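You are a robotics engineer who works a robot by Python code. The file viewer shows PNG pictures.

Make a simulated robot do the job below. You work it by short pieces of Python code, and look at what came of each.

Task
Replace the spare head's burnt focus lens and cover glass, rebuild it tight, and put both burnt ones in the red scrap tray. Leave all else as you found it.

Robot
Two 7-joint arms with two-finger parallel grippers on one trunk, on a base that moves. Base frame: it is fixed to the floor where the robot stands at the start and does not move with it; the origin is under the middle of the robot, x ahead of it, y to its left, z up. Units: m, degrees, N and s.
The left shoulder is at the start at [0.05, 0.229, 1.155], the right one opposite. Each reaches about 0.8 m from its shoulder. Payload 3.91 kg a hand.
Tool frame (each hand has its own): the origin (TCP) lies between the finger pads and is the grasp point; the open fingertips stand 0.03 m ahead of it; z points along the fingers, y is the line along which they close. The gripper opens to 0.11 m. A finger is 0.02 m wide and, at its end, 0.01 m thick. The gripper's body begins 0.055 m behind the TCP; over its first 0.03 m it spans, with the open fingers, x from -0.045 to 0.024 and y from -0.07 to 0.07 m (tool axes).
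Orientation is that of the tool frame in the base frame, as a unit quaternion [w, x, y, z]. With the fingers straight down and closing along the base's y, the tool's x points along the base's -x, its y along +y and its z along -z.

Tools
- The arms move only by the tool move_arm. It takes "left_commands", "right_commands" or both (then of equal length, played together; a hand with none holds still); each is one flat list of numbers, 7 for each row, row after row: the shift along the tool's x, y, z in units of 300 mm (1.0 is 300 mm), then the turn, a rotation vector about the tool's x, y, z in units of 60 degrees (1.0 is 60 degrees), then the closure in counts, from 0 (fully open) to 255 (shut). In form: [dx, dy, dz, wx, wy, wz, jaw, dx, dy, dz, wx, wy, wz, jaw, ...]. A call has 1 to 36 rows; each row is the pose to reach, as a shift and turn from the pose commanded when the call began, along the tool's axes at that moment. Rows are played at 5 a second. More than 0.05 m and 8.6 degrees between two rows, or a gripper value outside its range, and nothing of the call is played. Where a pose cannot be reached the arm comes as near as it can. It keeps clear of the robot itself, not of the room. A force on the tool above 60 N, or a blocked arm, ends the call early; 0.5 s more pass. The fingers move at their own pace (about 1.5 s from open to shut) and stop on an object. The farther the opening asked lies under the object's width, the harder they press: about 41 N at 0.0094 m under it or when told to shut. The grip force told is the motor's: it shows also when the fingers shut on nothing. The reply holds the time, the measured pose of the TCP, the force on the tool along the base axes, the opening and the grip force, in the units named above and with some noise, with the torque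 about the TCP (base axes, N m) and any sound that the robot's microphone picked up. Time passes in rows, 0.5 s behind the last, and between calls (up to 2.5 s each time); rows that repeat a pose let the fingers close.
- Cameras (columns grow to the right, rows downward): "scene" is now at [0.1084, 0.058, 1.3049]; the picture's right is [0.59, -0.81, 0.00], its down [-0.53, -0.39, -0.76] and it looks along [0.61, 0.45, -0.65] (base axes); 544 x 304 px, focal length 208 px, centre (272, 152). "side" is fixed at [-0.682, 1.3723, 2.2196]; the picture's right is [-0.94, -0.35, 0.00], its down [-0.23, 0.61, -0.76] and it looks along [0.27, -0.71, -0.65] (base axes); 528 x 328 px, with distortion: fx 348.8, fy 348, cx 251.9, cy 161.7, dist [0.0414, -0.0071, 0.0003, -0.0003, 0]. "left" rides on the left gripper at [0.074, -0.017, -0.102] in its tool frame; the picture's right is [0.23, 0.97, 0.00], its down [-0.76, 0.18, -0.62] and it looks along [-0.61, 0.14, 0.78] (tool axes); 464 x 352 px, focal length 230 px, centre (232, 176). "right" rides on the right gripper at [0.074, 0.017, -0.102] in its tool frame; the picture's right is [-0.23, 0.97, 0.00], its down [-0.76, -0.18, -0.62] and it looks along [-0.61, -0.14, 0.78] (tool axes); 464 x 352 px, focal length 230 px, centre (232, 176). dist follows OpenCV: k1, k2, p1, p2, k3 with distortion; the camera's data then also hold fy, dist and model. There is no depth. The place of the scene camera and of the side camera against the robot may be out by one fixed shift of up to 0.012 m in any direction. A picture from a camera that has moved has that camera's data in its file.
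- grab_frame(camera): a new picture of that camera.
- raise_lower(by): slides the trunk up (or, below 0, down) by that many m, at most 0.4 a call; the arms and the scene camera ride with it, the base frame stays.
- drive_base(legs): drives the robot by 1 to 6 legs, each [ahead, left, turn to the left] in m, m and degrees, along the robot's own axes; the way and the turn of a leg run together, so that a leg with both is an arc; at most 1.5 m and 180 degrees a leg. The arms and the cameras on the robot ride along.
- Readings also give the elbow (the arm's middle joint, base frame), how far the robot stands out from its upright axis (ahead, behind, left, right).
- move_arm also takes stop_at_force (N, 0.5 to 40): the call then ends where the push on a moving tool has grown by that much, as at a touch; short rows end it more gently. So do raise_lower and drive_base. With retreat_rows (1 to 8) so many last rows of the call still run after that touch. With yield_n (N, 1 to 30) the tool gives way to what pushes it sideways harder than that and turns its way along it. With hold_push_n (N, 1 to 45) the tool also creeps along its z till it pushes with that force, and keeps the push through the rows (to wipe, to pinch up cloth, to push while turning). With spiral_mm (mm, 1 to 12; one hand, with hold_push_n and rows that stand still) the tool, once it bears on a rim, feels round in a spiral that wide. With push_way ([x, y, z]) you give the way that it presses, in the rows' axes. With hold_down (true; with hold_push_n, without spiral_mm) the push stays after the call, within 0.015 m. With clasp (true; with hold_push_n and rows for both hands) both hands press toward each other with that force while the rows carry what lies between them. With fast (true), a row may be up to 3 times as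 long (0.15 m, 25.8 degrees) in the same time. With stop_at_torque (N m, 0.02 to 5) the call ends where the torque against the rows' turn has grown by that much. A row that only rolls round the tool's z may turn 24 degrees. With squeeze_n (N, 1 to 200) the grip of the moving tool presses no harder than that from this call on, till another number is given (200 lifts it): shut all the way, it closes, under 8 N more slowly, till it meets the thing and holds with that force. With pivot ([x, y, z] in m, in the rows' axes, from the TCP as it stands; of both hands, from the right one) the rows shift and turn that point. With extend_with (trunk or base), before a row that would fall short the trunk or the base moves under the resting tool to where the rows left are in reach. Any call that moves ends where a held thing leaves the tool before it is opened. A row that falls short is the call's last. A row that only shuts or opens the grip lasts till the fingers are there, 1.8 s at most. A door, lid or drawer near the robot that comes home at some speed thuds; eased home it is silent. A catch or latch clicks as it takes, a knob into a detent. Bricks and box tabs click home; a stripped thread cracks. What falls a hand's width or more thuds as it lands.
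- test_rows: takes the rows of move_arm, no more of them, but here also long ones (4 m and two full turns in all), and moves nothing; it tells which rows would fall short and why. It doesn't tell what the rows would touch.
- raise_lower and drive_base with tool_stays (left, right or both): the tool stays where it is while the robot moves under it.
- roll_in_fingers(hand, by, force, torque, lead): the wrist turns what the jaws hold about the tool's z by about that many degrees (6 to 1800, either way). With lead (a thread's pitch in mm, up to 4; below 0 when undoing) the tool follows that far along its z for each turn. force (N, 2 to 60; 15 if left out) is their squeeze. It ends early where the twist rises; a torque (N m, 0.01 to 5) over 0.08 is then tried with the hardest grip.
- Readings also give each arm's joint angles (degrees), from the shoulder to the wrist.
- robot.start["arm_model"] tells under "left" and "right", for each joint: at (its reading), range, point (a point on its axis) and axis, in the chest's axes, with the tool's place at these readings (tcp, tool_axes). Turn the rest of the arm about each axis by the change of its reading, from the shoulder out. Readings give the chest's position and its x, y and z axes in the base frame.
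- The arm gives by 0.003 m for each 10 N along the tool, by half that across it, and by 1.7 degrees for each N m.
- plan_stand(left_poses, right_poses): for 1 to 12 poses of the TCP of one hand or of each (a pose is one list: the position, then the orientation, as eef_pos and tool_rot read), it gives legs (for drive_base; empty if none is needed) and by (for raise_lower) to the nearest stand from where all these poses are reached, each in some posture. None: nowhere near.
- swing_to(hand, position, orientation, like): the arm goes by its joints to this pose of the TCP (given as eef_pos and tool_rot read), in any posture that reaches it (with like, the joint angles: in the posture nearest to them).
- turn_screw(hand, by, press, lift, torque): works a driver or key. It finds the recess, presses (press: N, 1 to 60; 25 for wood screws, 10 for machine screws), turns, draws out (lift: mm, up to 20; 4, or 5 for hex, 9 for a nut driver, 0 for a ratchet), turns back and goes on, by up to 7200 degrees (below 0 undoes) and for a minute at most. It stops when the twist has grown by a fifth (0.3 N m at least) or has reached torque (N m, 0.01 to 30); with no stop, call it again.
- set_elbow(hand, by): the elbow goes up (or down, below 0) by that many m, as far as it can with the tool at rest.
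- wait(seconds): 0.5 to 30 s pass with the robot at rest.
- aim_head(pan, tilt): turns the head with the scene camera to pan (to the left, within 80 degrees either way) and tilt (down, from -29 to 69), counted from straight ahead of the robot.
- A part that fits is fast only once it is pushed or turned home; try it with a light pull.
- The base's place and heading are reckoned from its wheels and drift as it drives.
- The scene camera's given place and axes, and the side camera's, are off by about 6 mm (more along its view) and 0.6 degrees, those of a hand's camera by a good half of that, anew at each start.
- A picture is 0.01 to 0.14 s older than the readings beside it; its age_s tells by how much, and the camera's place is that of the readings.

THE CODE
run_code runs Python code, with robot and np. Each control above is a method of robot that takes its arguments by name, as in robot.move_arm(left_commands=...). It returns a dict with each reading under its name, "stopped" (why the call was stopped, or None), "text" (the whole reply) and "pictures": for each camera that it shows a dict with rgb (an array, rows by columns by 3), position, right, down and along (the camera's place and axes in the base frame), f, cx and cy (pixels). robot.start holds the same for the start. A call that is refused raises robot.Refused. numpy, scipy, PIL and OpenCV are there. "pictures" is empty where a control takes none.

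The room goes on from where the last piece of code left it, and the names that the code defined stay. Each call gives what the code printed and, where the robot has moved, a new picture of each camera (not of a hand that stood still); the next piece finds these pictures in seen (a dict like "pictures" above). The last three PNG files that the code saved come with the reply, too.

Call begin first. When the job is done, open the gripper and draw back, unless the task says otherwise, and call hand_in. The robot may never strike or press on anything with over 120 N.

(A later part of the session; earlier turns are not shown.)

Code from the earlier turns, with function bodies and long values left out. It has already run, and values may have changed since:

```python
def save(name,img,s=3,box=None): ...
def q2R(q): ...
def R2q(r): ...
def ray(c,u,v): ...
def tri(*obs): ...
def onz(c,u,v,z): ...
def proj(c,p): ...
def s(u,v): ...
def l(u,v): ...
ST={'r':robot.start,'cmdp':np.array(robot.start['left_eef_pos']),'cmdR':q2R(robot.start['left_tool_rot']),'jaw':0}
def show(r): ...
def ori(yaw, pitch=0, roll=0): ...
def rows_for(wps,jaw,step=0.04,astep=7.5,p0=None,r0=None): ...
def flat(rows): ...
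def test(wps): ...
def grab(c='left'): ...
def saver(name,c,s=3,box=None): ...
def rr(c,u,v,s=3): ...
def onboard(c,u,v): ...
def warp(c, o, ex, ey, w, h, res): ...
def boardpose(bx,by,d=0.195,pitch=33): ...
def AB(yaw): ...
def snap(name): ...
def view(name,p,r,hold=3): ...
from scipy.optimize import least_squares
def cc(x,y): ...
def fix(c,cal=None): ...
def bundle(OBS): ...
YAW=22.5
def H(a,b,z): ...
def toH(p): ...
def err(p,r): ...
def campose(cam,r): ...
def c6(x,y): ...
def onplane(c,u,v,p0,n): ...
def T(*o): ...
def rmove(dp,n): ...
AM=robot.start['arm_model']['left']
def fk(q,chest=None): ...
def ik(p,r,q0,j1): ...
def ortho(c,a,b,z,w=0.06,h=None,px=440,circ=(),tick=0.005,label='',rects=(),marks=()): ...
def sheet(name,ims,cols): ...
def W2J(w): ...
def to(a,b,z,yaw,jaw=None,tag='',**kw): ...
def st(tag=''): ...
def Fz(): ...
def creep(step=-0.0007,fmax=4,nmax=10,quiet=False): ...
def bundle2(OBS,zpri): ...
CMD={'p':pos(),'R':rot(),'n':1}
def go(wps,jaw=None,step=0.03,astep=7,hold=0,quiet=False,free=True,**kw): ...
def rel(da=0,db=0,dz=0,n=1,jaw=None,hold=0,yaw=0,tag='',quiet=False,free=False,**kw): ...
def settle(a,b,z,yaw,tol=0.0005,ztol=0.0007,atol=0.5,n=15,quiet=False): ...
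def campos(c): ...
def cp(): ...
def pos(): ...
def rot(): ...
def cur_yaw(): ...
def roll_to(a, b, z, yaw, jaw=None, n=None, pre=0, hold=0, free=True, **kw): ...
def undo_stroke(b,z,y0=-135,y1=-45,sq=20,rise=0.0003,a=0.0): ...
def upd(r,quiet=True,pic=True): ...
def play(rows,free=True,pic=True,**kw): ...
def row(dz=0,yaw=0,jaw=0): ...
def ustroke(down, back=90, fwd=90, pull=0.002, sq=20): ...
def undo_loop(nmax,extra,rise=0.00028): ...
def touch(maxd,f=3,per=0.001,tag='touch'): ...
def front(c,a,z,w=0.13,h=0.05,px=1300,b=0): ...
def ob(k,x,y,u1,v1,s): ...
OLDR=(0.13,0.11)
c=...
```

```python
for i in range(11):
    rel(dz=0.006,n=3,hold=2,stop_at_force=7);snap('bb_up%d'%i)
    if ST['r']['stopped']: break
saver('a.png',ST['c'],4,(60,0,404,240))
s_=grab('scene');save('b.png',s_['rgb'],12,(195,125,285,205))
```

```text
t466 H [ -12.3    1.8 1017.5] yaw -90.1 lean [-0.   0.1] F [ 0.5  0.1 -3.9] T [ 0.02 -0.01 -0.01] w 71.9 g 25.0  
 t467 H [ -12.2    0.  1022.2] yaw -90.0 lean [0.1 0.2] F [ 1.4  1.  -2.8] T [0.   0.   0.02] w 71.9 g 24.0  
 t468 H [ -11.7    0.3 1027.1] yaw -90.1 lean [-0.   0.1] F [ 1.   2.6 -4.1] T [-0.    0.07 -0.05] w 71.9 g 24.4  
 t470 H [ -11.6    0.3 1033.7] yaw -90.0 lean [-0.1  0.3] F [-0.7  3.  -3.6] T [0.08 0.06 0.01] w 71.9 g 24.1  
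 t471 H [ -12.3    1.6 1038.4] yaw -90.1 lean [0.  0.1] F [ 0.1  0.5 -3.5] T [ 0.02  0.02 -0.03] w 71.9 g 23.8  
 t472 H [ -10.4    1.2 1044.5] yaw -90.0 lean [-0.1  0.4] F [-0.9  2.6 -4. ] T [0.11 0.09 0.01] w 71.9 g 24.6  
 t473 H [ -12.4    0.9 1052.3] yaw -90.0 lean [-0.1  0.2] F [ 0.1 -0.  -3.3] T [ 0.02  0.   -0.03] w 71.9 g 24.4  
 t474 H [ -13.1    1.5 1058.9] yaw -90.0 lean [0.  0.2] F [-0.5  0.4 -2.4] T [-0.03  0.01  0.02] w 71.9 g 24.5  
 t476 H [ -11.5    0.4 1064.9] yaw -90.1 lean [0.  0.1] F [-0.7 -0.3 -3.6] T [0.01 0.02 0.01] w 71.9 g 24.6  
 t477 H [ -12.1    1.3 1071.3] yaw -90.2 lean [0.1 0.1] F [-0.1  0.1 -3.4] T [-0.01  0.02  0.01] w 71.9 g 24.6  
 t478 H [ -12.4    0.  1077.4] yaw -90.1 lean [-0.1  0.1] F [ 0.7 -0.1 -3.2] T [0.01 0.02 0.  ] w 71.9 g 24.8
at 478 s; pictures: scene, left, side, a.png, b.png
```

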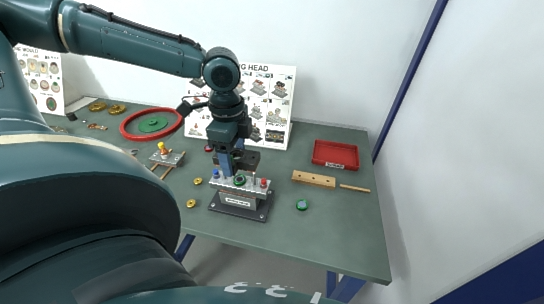

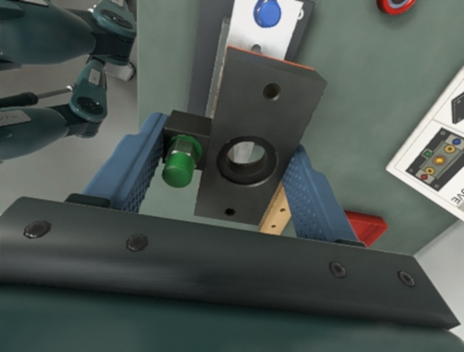

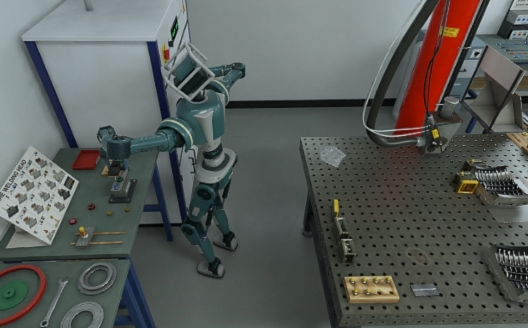

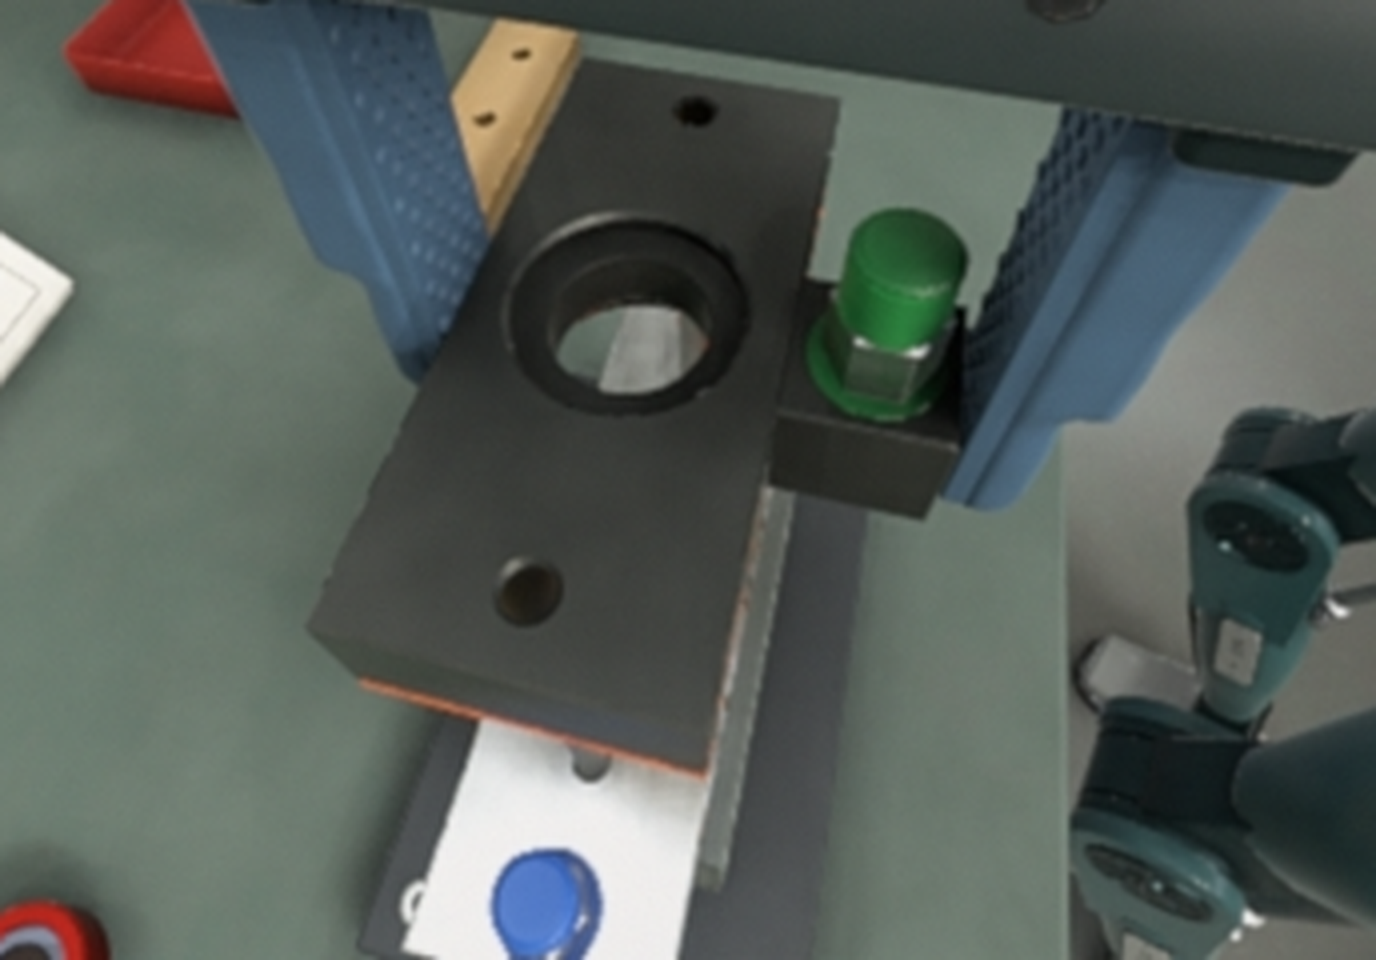

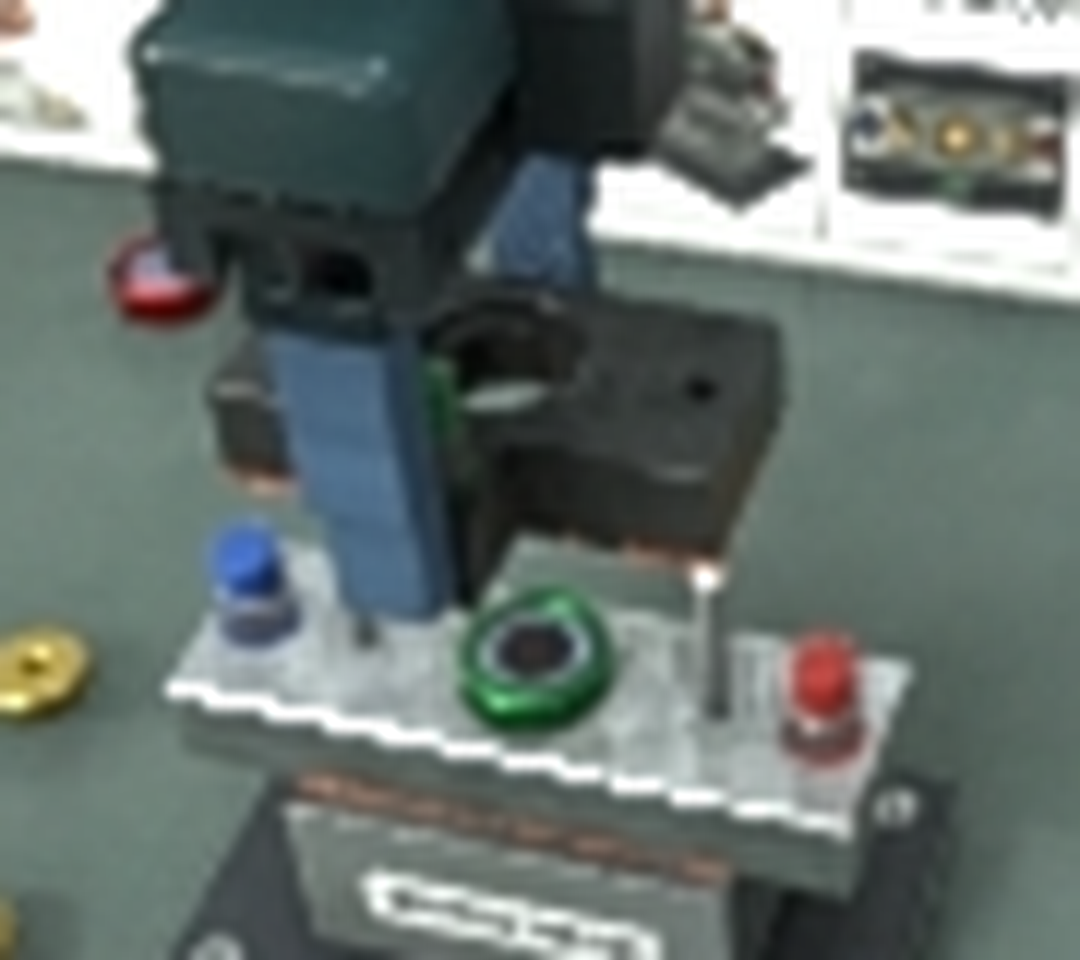

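```python
BBK=(-0.032,0.3105)
go([(H(-0.012,0,1.085),ori(YAW-90))],step=0.005)
go([(H(-0.012,0.01,1.085),ori(YAW-90)),(H(-0.025,0.17,1.085),ori(YAW-90)),(H(-0.032,0.27,0.99),ori(YAW-90)),(H(*BBK,0.955),ori(YAW-90))],step=0.012,hold=1)
to(*BBK,0.937,-90,step=0.005,hold=1);snap('bb_held')
saver('a.png',ST['c'],3)
print(touch(0.02,f=2.5,per=0.0008))
for i in range(5):
    if Fz()>-0.8: break
    rel(dz=-0.0005,hold=3)
snap('bb_down');BBdown=toH(pos())
```

```text
t479 H [ -12.2    1.1 1084. ] yaw -90.2 lean [0.1 0.1] F [-0.   0.4 -3.7] T [-0.02  0.02 -0.04] w 71.9 g 24.8  
 t486 H [-32.2 311.1 954.5] yaw -90.0 lean [0.  0.2] F [ 0.5  0.2 -4.5] T [0.04 0.04 0.01] w 71.9 g 24.6  
 t487 H [-32.6 309.7 936. ] yaw -90.2 lean [-0.  0.] F [ 0.6 -0.1 -4.2] T [ 0.    0.05 -0.01] w 71.9 g 24.3  
touch t491 H [-31.7 312.2 925.3] yaw -90.1 lean [-0.1  0.2] F [ 0.4 -0.6 -3.1] T [ 0.02 -0.01  0.01] w 71.9 g 24.5 stopped in row 16 (left hand): FORCE 
True
 t492 H [-31.2 310.  925.7] yaw -90.0 lean [-0.1  0.1] F [ 1.2  0.5 -3.3] T [ 0.01 -0.01  0.01] w 71.9 g 25.1  
 t493 H [-29.8 310.3 926.6] yaw -90.1 lean [-0.   0.2] F [-0.7  1.5 -2.6] T [0.01 0.03 0.02] w 71.9 g 23.9  
 t494 H [-30.2 310.7 925.7] yaw -90.1 lean [0.1 0.1] F [1.1 1.  0.3] T [ 0.01 -0.01  0.01] w 71.9 g 24.4
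at 494 s; pictures: scene, left, side, a.png
```

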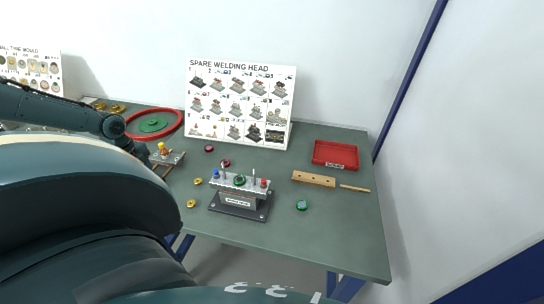

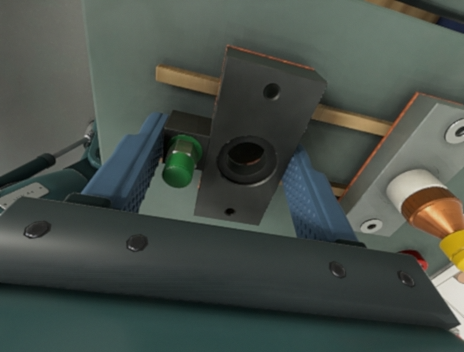

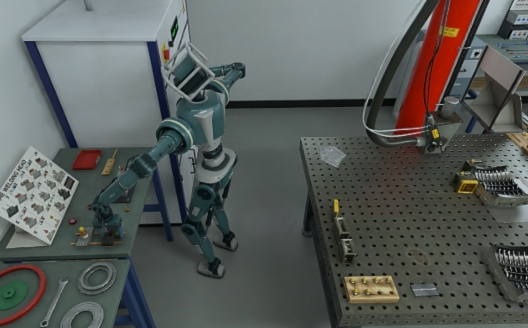

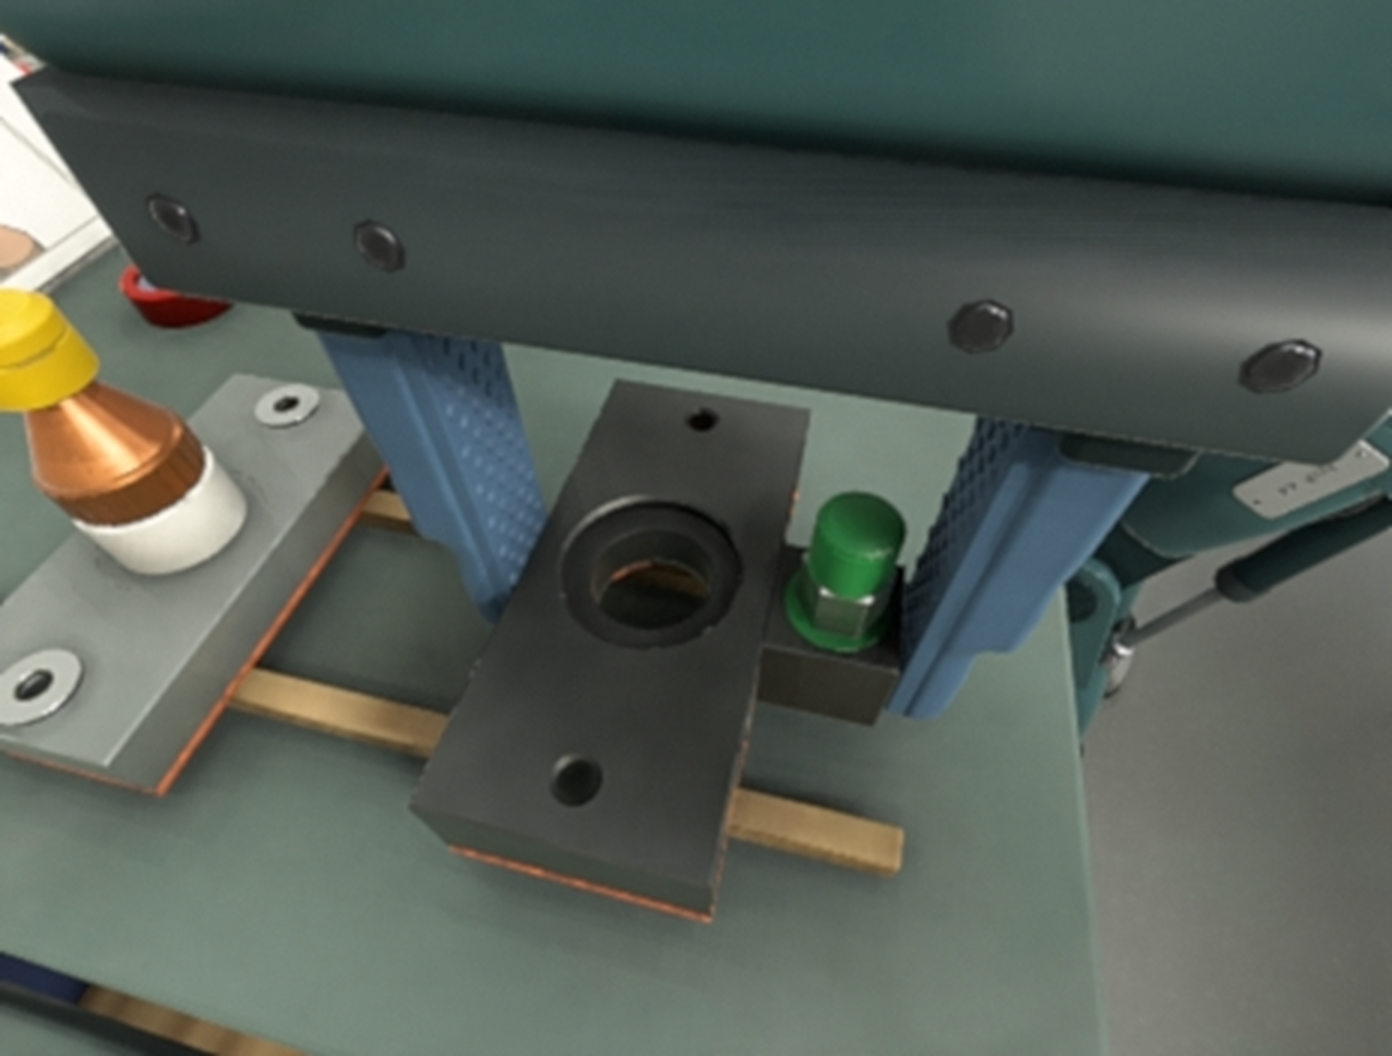

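```python
rel(jaw=W2J(0.086),hold=2);snap('bb_rel')
rel(dz=0.03,n=8,stop_at_force=3,free=True)
to(*BBK,1.0,-90,step=0.015);snap('bb_parked')
to(*BBK,1.08,-90)
to(0,0,1.085,0,jaw=W2J(0.042),hold=1)
to(0,0,1.066,0,hold=1);c=snap('og1');saver('a.png',c,6,(120,10,344,170))
ortho(c,0,0,0.977,0.11,0.06,px=1100,circ=(0.0175,)).save('b.png')
```

```text
t494 H [-29.6 309.4 925.1] yaw -90.1 lean [0.1 0.2] F [-0.3 -0.6 -0.2] T [-0.01 -0.02 -0.03] w 85.8 g 0.0  
 t497 H [-31.8 309.7 955.3] yaw -90.1 lean [0.1 0.2] F [-0.2  0.2 -0.2] T [ 0.03 -0.02  0.04] w 85.8 g 0.1  
 t498 H [ -30.9  310.  1001.4] yaw -90.0 lean [ 0.4 -0.2] F [ 0.1 -0.3 -0.2] T [-0.02 -0.02  0.  ] w 85.8 g 0.2  
 t499 H [ -30.4  312.1 1082.8] yaw -90.1 lean [-0.2 -0.3] F [ 1.2 -0.1 -0.1] T [-0.    0.02  0.02] w 85.8 g 0.0  
 t502 H [   1.3   -2.3 1084.2] yaw 0.2 lean [ 0.  -0.2] F [ 0.4 -0.1 -0.4] T [ 0.04 -0.03  0.  ] w 41.5 g 0.0  
 t503 H [   0.9    0.2 1063.9] yaw -0.0 lean [-0.1 -0.2] F [-0.6 -0.4  0.4] T [-0.   -0.03 -0.01] w 41.5 g 0.0
at 503 s; pictures: scene, left, side, a.png, b.png
```

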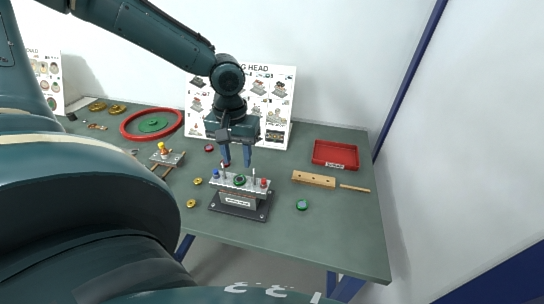

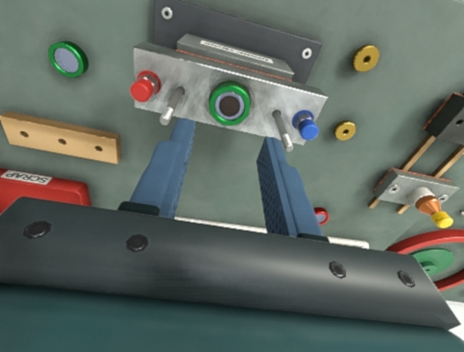

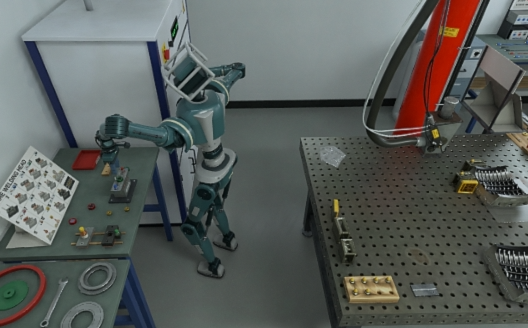

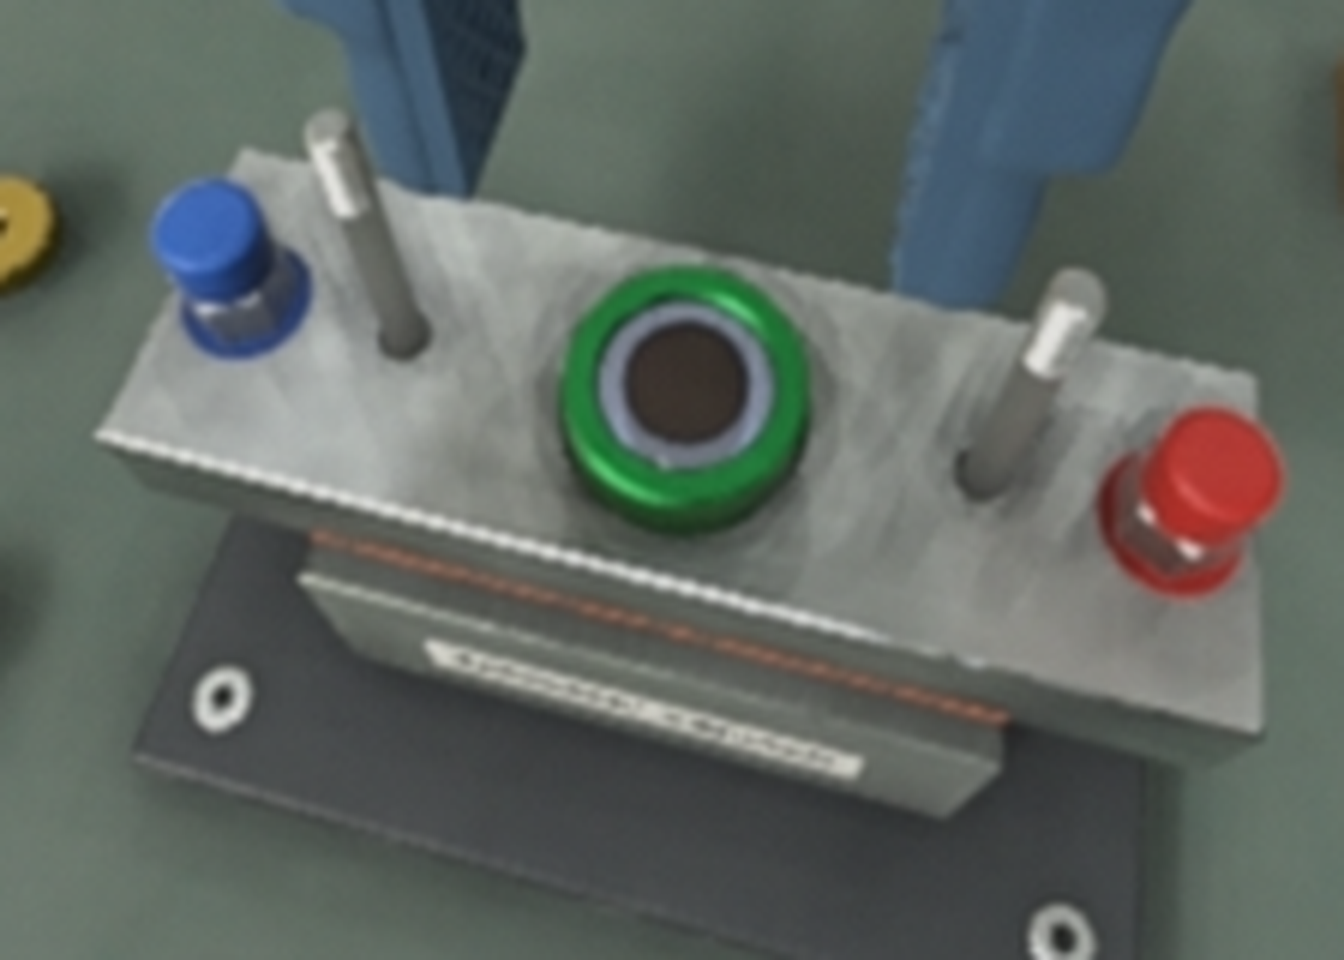

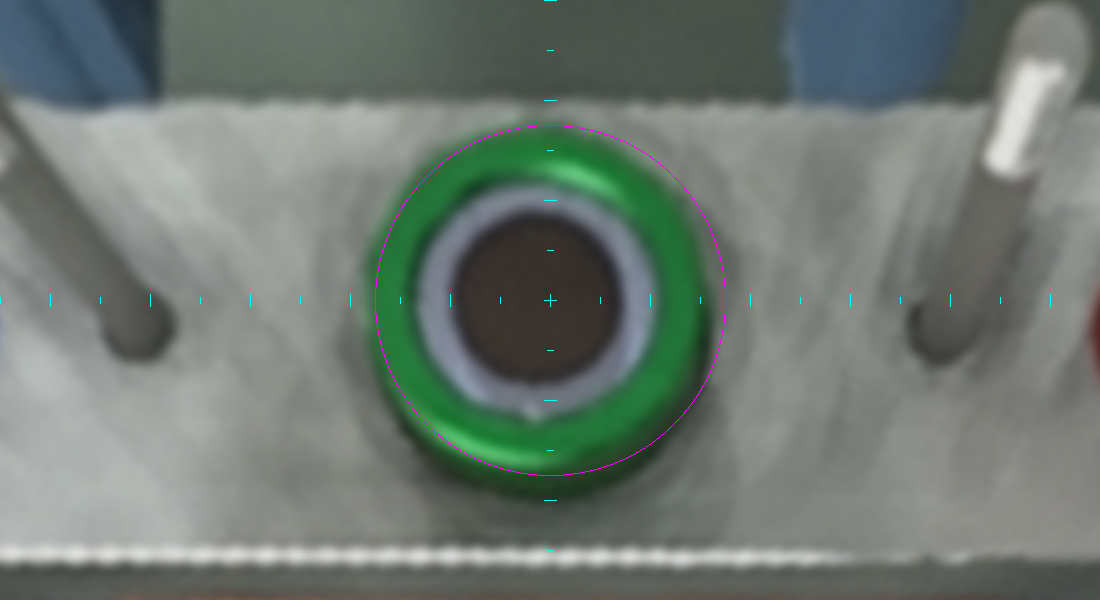

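```python
to(0,0,1.07,-90,jaw=W2J(0.044))
to(0,0,1.015,-90,step=0.01,hold=1,stop_at_force=4)
for i in range(2): rel(dz=0.001*(-1)**i,free=True)
snap('og2');ortho(ST['c'],0,0,0.977,0.11,0.08,px=1100,circ=(0.0175,)).save('b.png')
to(0,0,0.999,-90,step=0.003,hold=1,stop_at_force=3)
if not ST['r']['stopped']:
    snap('og_open')
    rel(jaw=255,hold=2,squeeze_n=12,tag='grip');snap('og_grip')
    for i in range(3): rel(dz=0.003,n=2,hold=2,stop_at_force=5);snap('og_up%d'%i)
    saver('a.png',ST['c'],6,(120,20,344,200))
```

```text
t506 H [  -0.8    0.3 1069.3] yaw -90.4 lean [ 0.2 -0. ] F [ 0.2 -0.5  0. ] T [ 0.01 -0.01 -0.05] w 43.6 g 0.1  
 t508 H [  -1.6   -0.1 1014.9] yaw -89.9 lean [-0. -0.] F [-0.6 -0.7 -0.3] T [-0.01  0.03  0.  ] w 43.6 g 0.0  
 t509 H [  -1.9   -0.3 1015.5] yaw -90.2 lean [-0.  -0.1] F [-0.1  0.8  0.2] T [0.01 0.02 0.02] w 43.6 g 0.1  
 t509 H [  -1.9    0.5 1013.8] yaw -89.9 lean [ 0. -0.] F [-0.1 -0.2  0.3] T [ 0.01 -0.04 -0.04] w 43.6 g 0.0  
 t511 H [  0.1   0.8 998.5] yaw -90.0 lean [-0. -0.] F [-0.2  0.7 -0.3] T [-0.01 -0.02  0.  ] w 43.6 g 0.0  
grip t513 H [  0.1   0.9 998.5] yaw -90.0 lean [-0. -0.] F [ 0.4  0.4 -0.8] T [-0.01  0.    0.01] w 32.8 g 11.0  
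 t514 H [   0.3    0.2 1001.5] yaw -90.0 lean [-0.  -0.1] F [ 0.  -0.4  0.2] T [-0.01  0.    0.02] w 32.8 g 10.9  
 t515 H [  -1.1   -0.7 1004.4] yaw -90.0 lean [0. 0.] F [ 0.4  0.2 -1.5] T [0.01 0.01 0.  ] w 32.8 g 10.8  
 t516 H [   0.2    0.6 1008. ] yaw -90.1 lean [ 0.  -0.1] F [-0.3 -0.2 -0.3] T [ 0.   -0.02  0.01] w 32.8 g 10.3
at 516 s; pictures: scene, left, side, b.png, a.png
```

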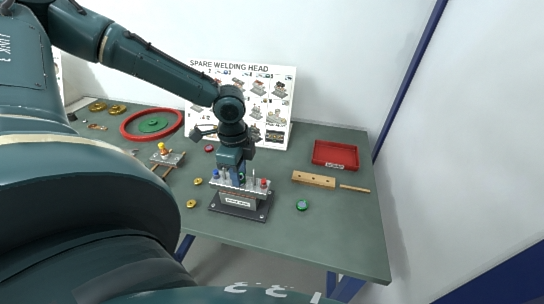

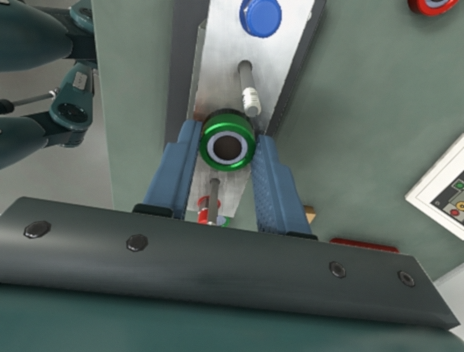

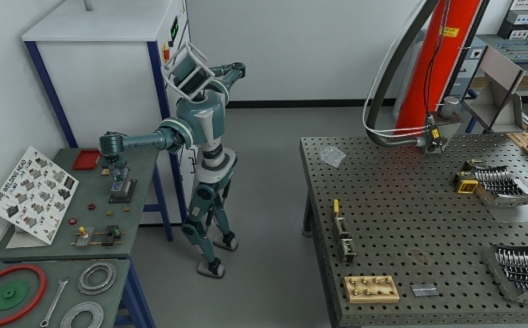

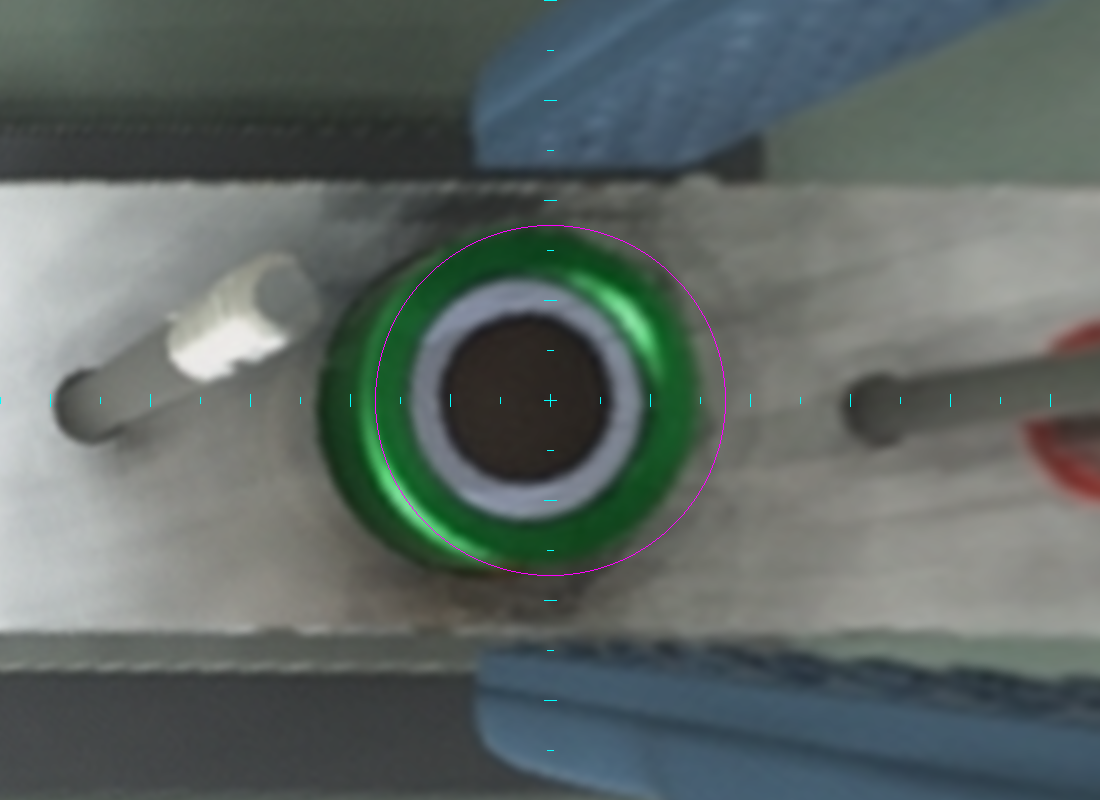

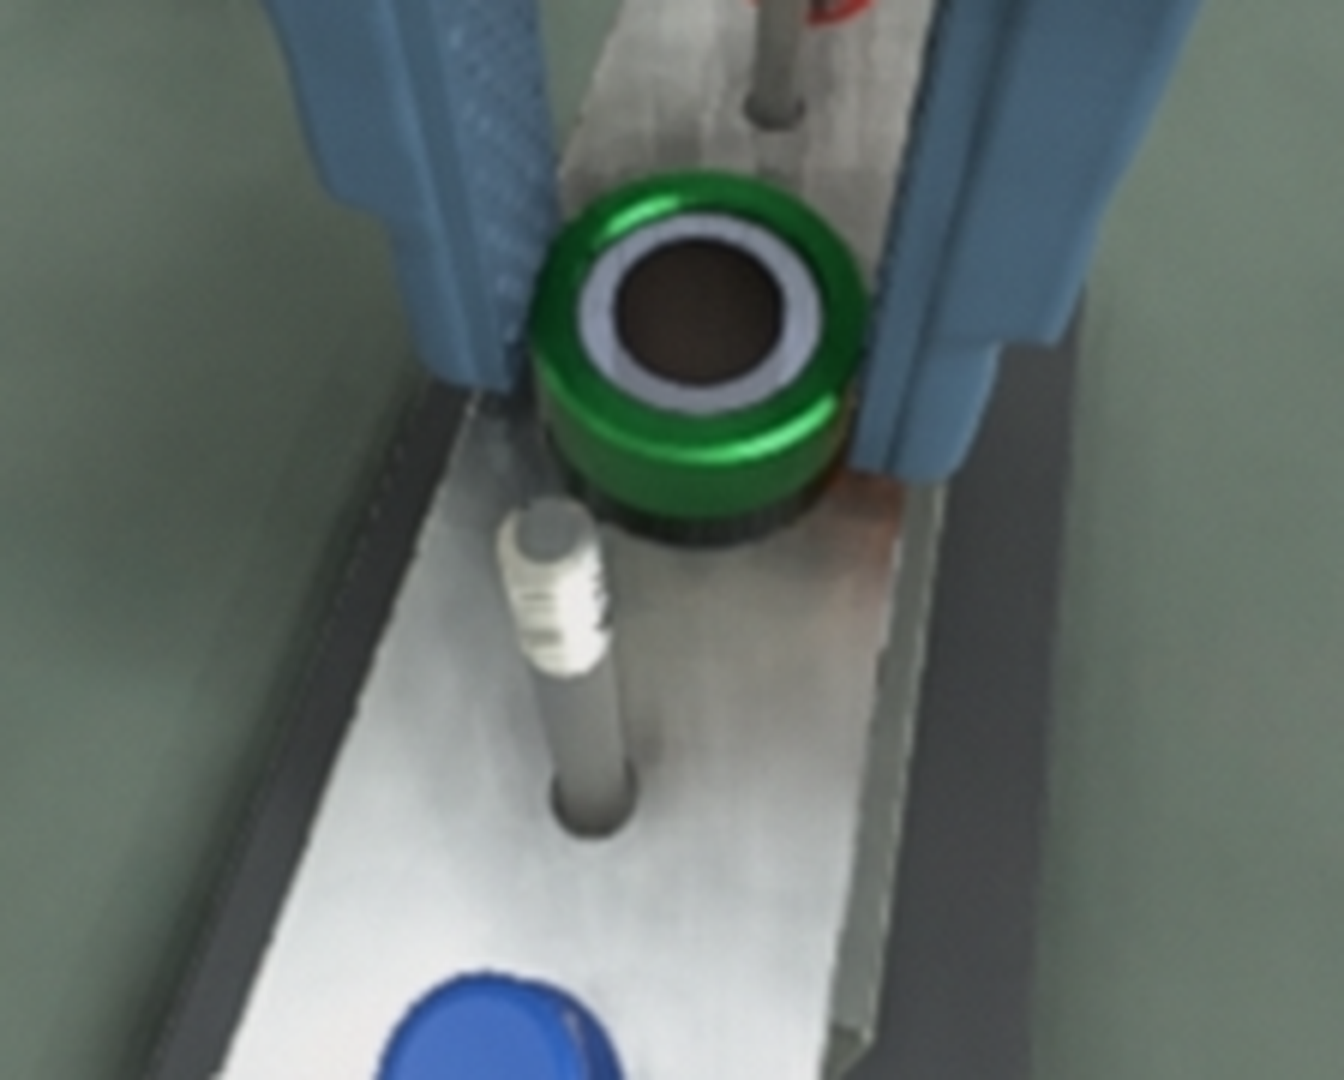

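```python
to(0,0,1.085,-90,step=0.008,hold=1);snap('og_high')
OLDG=(0.135,0.04)
to(*OLDG,1.08,-90)
to(*OLDG,0.927,-90,step=0.02,hold=1)
print(touch(0.018,f=2.5));zOG=toH(pos())
rel(jaw=W2J(0.046),hold=1)
rel(dz=0.03,n=3,free=True)
to(*OLDG,1.08,-90)
to(0.06,-0.015,1.07,0,hold=1);c=snap('seat');saver('a.png',c,7,(130,0,330,130))
NG=(0.025,-0.1744)
to(NG[0],NG[1],1.07,0)
to(NG[0],NG[1],0.97,0,hold=1);c=snap('ng1');saver('b.png',c,6,(120,10,344,170))
ortho(c,*NG,0.893,0.08,0.06,px=800,circ=(0.0175,)).save('c.png')
```

```text
t518 H [  -1.7    0.3 1084.1] yaw -89.9 lean [ 0.1 -0. ] F [-0.2  0.8 -0.3] T [0.02 0.01 0.03] w 32.8 g 11.4  
 t520 H [ 136.    40.9 1079.7] yaw -90.1 lean [-0.2  0. ] F [ 0.2  0.4 -0.1] T [ 0.01  0.01 -0.02] w 32.8 g 10.8  
 t522 H [135.7  39.1 927.4] yaw -90.0 lean [ 0.  -0.1] F [ 0.   0.3 -1.2] T [-0.02  0.03  0.  ] w 32.8 g 10.7  
touch t525 H [135.5  39.3 914.2] yaw -90.0 lean [ 0.  -0.1] F [-0.2  0.4  0.1] T [ 0.01 -0.02  0.02] w 32.8 g 10.7 stopped in row 16 (left hand): FORCE 
True
 t526 H [135.5  41.8 914. ] yaw -90.1 lean [ 0.1 -0. ] F [-0.2  0.7 -0.7] T [-0.01  0.01 -0.03] w 46.1 g 0.0  
 t527 H [135.   40.4 944.5] yaw -89.9 lean [-0. -0.] F [ 0.7  0.1 -0.4] T [-0.   -0.01  0.03] w 46.1 g 0.0  
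 t528 H [ 134.7   40.  1077.8] yaw -89.9 lean [-0.  -0.2] F [-0.2 -0.6  0. ] T [0.02 0.04 0.02] w 46.1 g 0.1  
 t532 H [  59.9  -14.7 1070.8] yaw 0.2 lean [0.1 0.4] F [-0.   0.8  0.1] T [ 0.02  0.05 -0.02] w 46.1 g 0.1  
 t533 H [  24.4 -175.1 1069.4] yaw 0.0 lean [-0.1  0.4] F [-0.2 -0.8  0.6] T [-0.03 -0.02 -0.01] w 46.1 g 0.0  
 t534 H [  23.8 -174.7  974.8] yaw 0.2 lean [0.1 0. ] F [-0.2 -0.2  0.4] T [-0.   -0.03  0.  ] w 46.1 g 0.1  ['left hand out of reach, approached as far as the arm can: row 4 (row 4: joint 1, 2 at its end (1 is at the shoulder); short by 0.004 m and 0.0 degrees)']
at 534 s; pictures: scene, left, side, a.png, b.png, c.png
```

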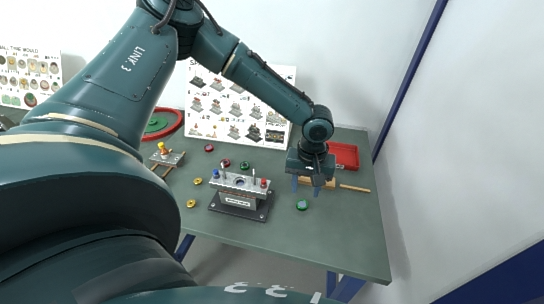

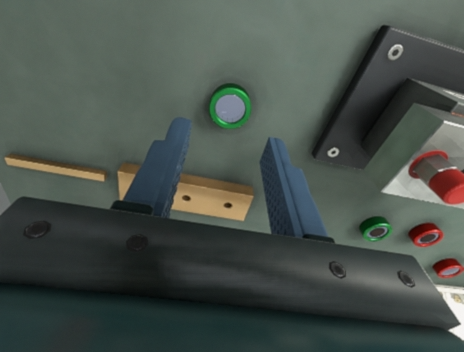

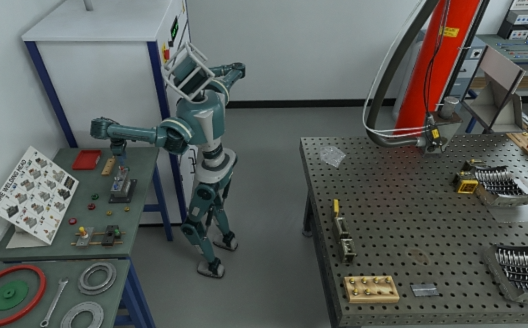

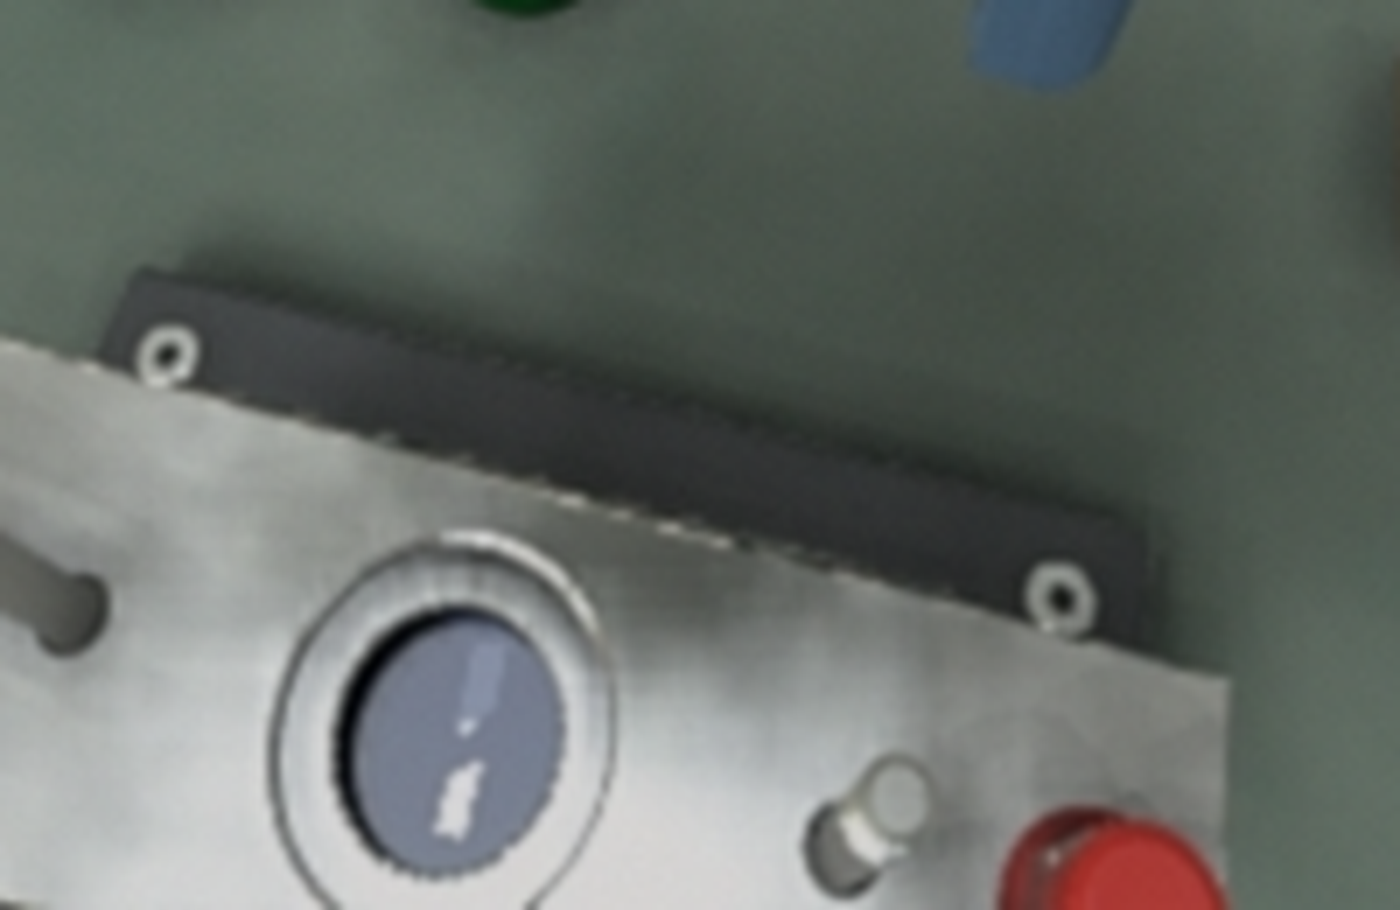

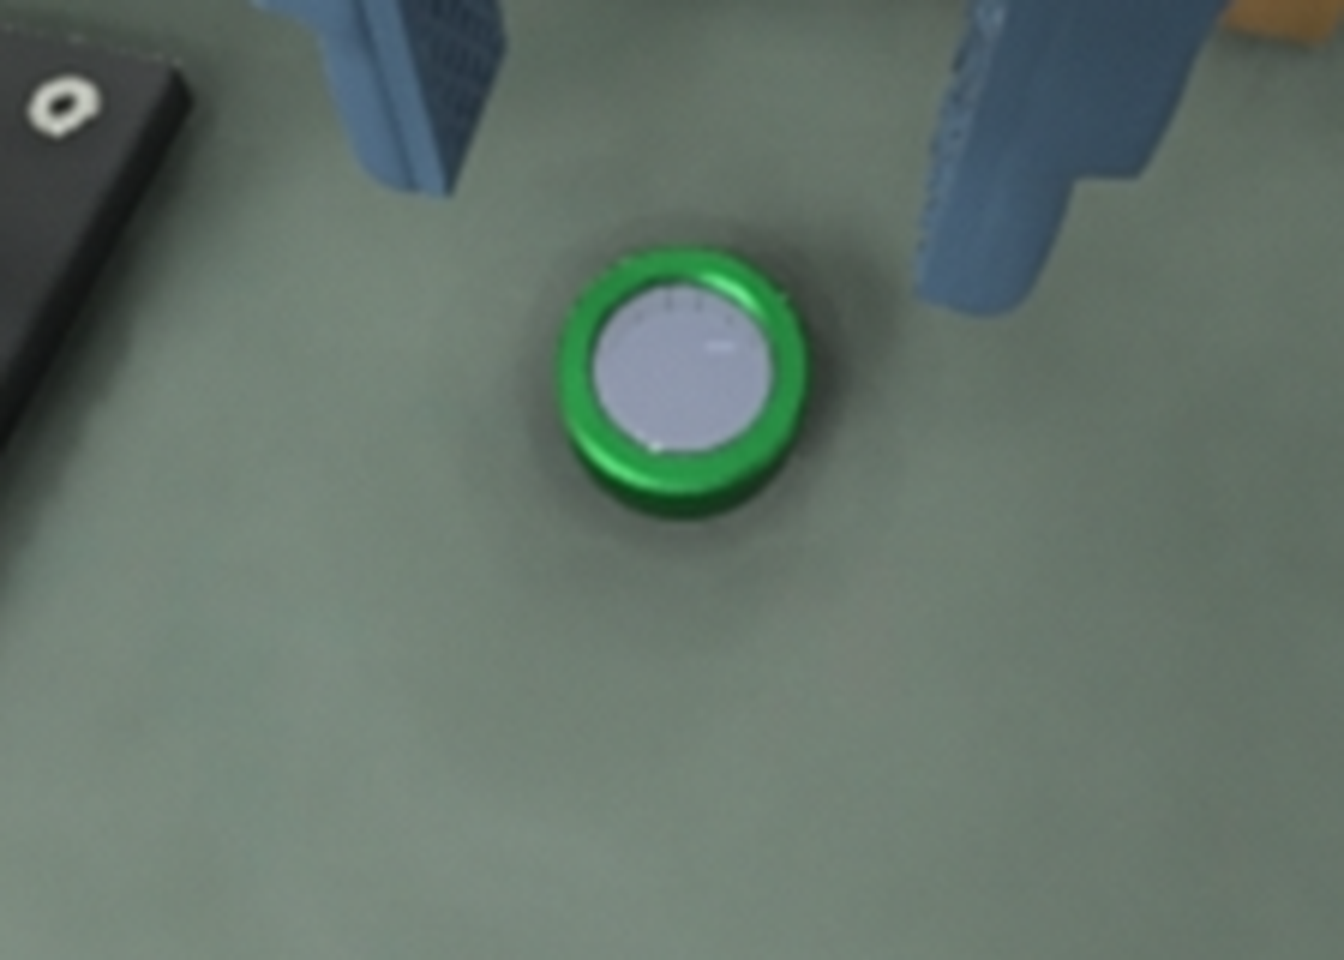

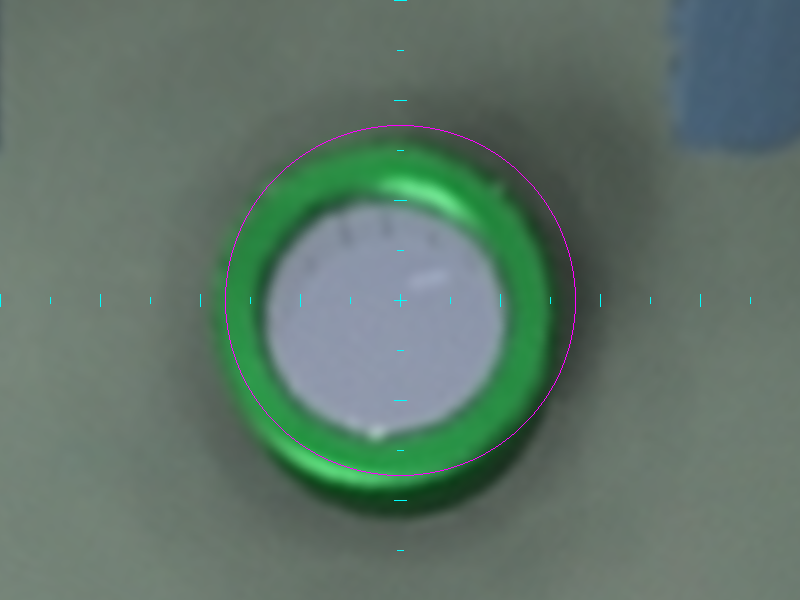

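```python
print(ST['r']['left_joint angles'],ST['r']['left_elbow'],ST['r']['chest position'],ST['r']['trunk travel left (down, up)'])
NG=(0.0235,-0.173)
lo=np.array([x[0] for x in AM['range']]);hi=np.array([x[1] for x in AM['range']])
def iks(p,r,chest=None,N=40,seed=0):
    rng=np.random.default_rng(seed);out=[]
    for k in range(N):
        q0=lo+(hi-lo)*rng.uniform(.1,.9,7)
        def f(x):
            pp,rq,_=fk(x,chest);return np.r_[(pp-p)*10,(rq*r.inv()).as_rotvec()]
        so=least_squares(f,q0,bounds=(lo,hi),max_nfev=60)
        if np.linalg.norm(so.fun)<0.005: out.append(so.x)
    return out
sol=iks(H(*NG,0.914),ori(YAW))
for q in sorted(sol,key=lambda q:q[2]): print(q.round(0),np.minimum(q-lo,hi-q).min().round(0),fk(q)[2].round(3))
test_rows=rows_for([(H(*NG,0.914),ori(YAW))],ST['jaw'],5,360,CMD['p'],CMD['R']);print(robot.test_rows(left_commands=flat(test_rows))['text'])
```

```text
[-66.1, 146.9, 43.6, 106.0, 103.0, -54.4, 83.2] [0.3671, 0.4157, 1.3391] [0.0656, 0.028, 1.241] [-0.463, 0.04]
[  89.   41. -114.  102.   83.  -66.   86.] 33.0 [0.362 0.446 1.227]
[  88.   41. -113.  102.   83.  -66.   86.] 34.0 [0.361 0.446 1.226]
[  85.   42. -109.  102.  -99.   69.  -95.] 38.0 [0.357 0.45  1.212]
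[ 77.  43. -98. 102.  77. -75.  84.] 40.0 [0.348 0.455 1.184]
[  76.   43.  -97.  102. -104.   76.  -96.] 39.0 [0.347 0.456 1.181]
[ 68.  44. -87. 102.  72. -82.  82.] 33.0 [0.337 0.456 1.153]
[ 67.  44. -86. 102.  71. -82.  82.] 33.0 [0.336 0.456 1.15 ]
[  65.   43.  -83.  102. -110.   84.  -99.] 31.0 [0.333 0.456 1.143]
[ 65.  44. -82. 103.  70. -84.  81.] 31.0 [0.332 0.456 1.141]
[ 63.  43. -80. 102.  69. -85.  81.] 30.0 [0.331 0.455 1.136]
[ 63.  43. -80. 102.  69. -86.  81.] 29.0 [0.33  0.455 1.134]
[  53.   41.  -67.  102. -117.   93. -102.] 22.0 [0.317 0.447 1.099]
[ 48.  39. -61. 102.  60. -96.  76.] 19.0 [0.31  0.44  1.082]
[ 48.  39. -60. 102.  59. -97.  75.] 18.0 [0.309 0.439 1.079]
[ 46.  38. -58. 102.  58. -98.  75.] 17.0 [0.306 0.436 1.073]
[  43.   37.  -53.  102. -125.  101. -107.] 14.0 [0.301 0.429 1.06 ]
[  40.   34.  -49.  102.   52. -103.   71.] 12.0 [0.295 0.42  1.047]
[  38.   33.  -46.  102.   50. -105.   70.] 10.0 [0.292 0.415 1.04 ]
[  32.   27.  -37.  102.   42. -111.   64.] 4.0 [0.279 0.388 1.012]
left hand would fall short: row 1 (row 1: joint 1, 2 at its end (1 is at the shoulder); short by 0.058 m and 0.0 degrees; another posture of the arm reaches the last pose; with extend_with the robot looks for a place from which the rows are in reach)
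at 534 s; pictures: scene, side
```

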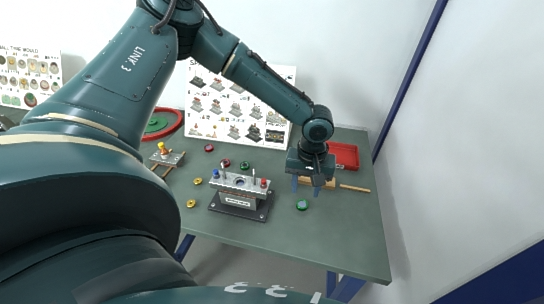

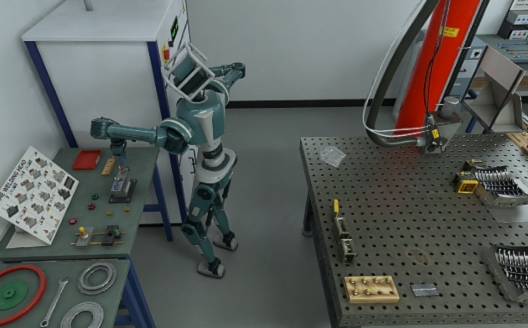

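```python
to(*NG,1.0,0)
r=upd(robot.raise_lower(by=-0.10,tool_stays='left'));st();print(r['left_joint angles'],r['chest position'],toH(r['right_eef_pos']).round(3))
CMD['p']=pos();CMD['R']=rot();CMD['n']=1
def tst(a,b,z,yaw): print(robot.test_rows(left_commands=flat(rows_for([(H(a,b,z),ori(YAW+yaw))],ST['jaw'],0.04,20,CMD['p'],CMD['R'])))['text'])
tst(*NG,0.908,0)
```

```text
t536 H [  25.4 -172.7 1000.5] yaw -0.2 lean [-0.1 -0.3] F [ 0.1 -0.1  0.7] T [-0.01 -0.01 -0.02] w 46.1 g 0.1  
 t538 H [  25.4 -172.7 1000.5] yaw -0.3 lean [-0.  -0.1] F [-0.4 -0.6  0.2] T [-0.01  0.   -0.02] w 46.1 g 0.2  
[-52.1, 142.5, 50.2, 107.1, 115.4, -69.2, 76.8] [0.0643, 0.0286, 1.1419] [-0.334 -0.642  0.961]
every row is in reach
at 538 s; pictures: scene, right, left, side
```

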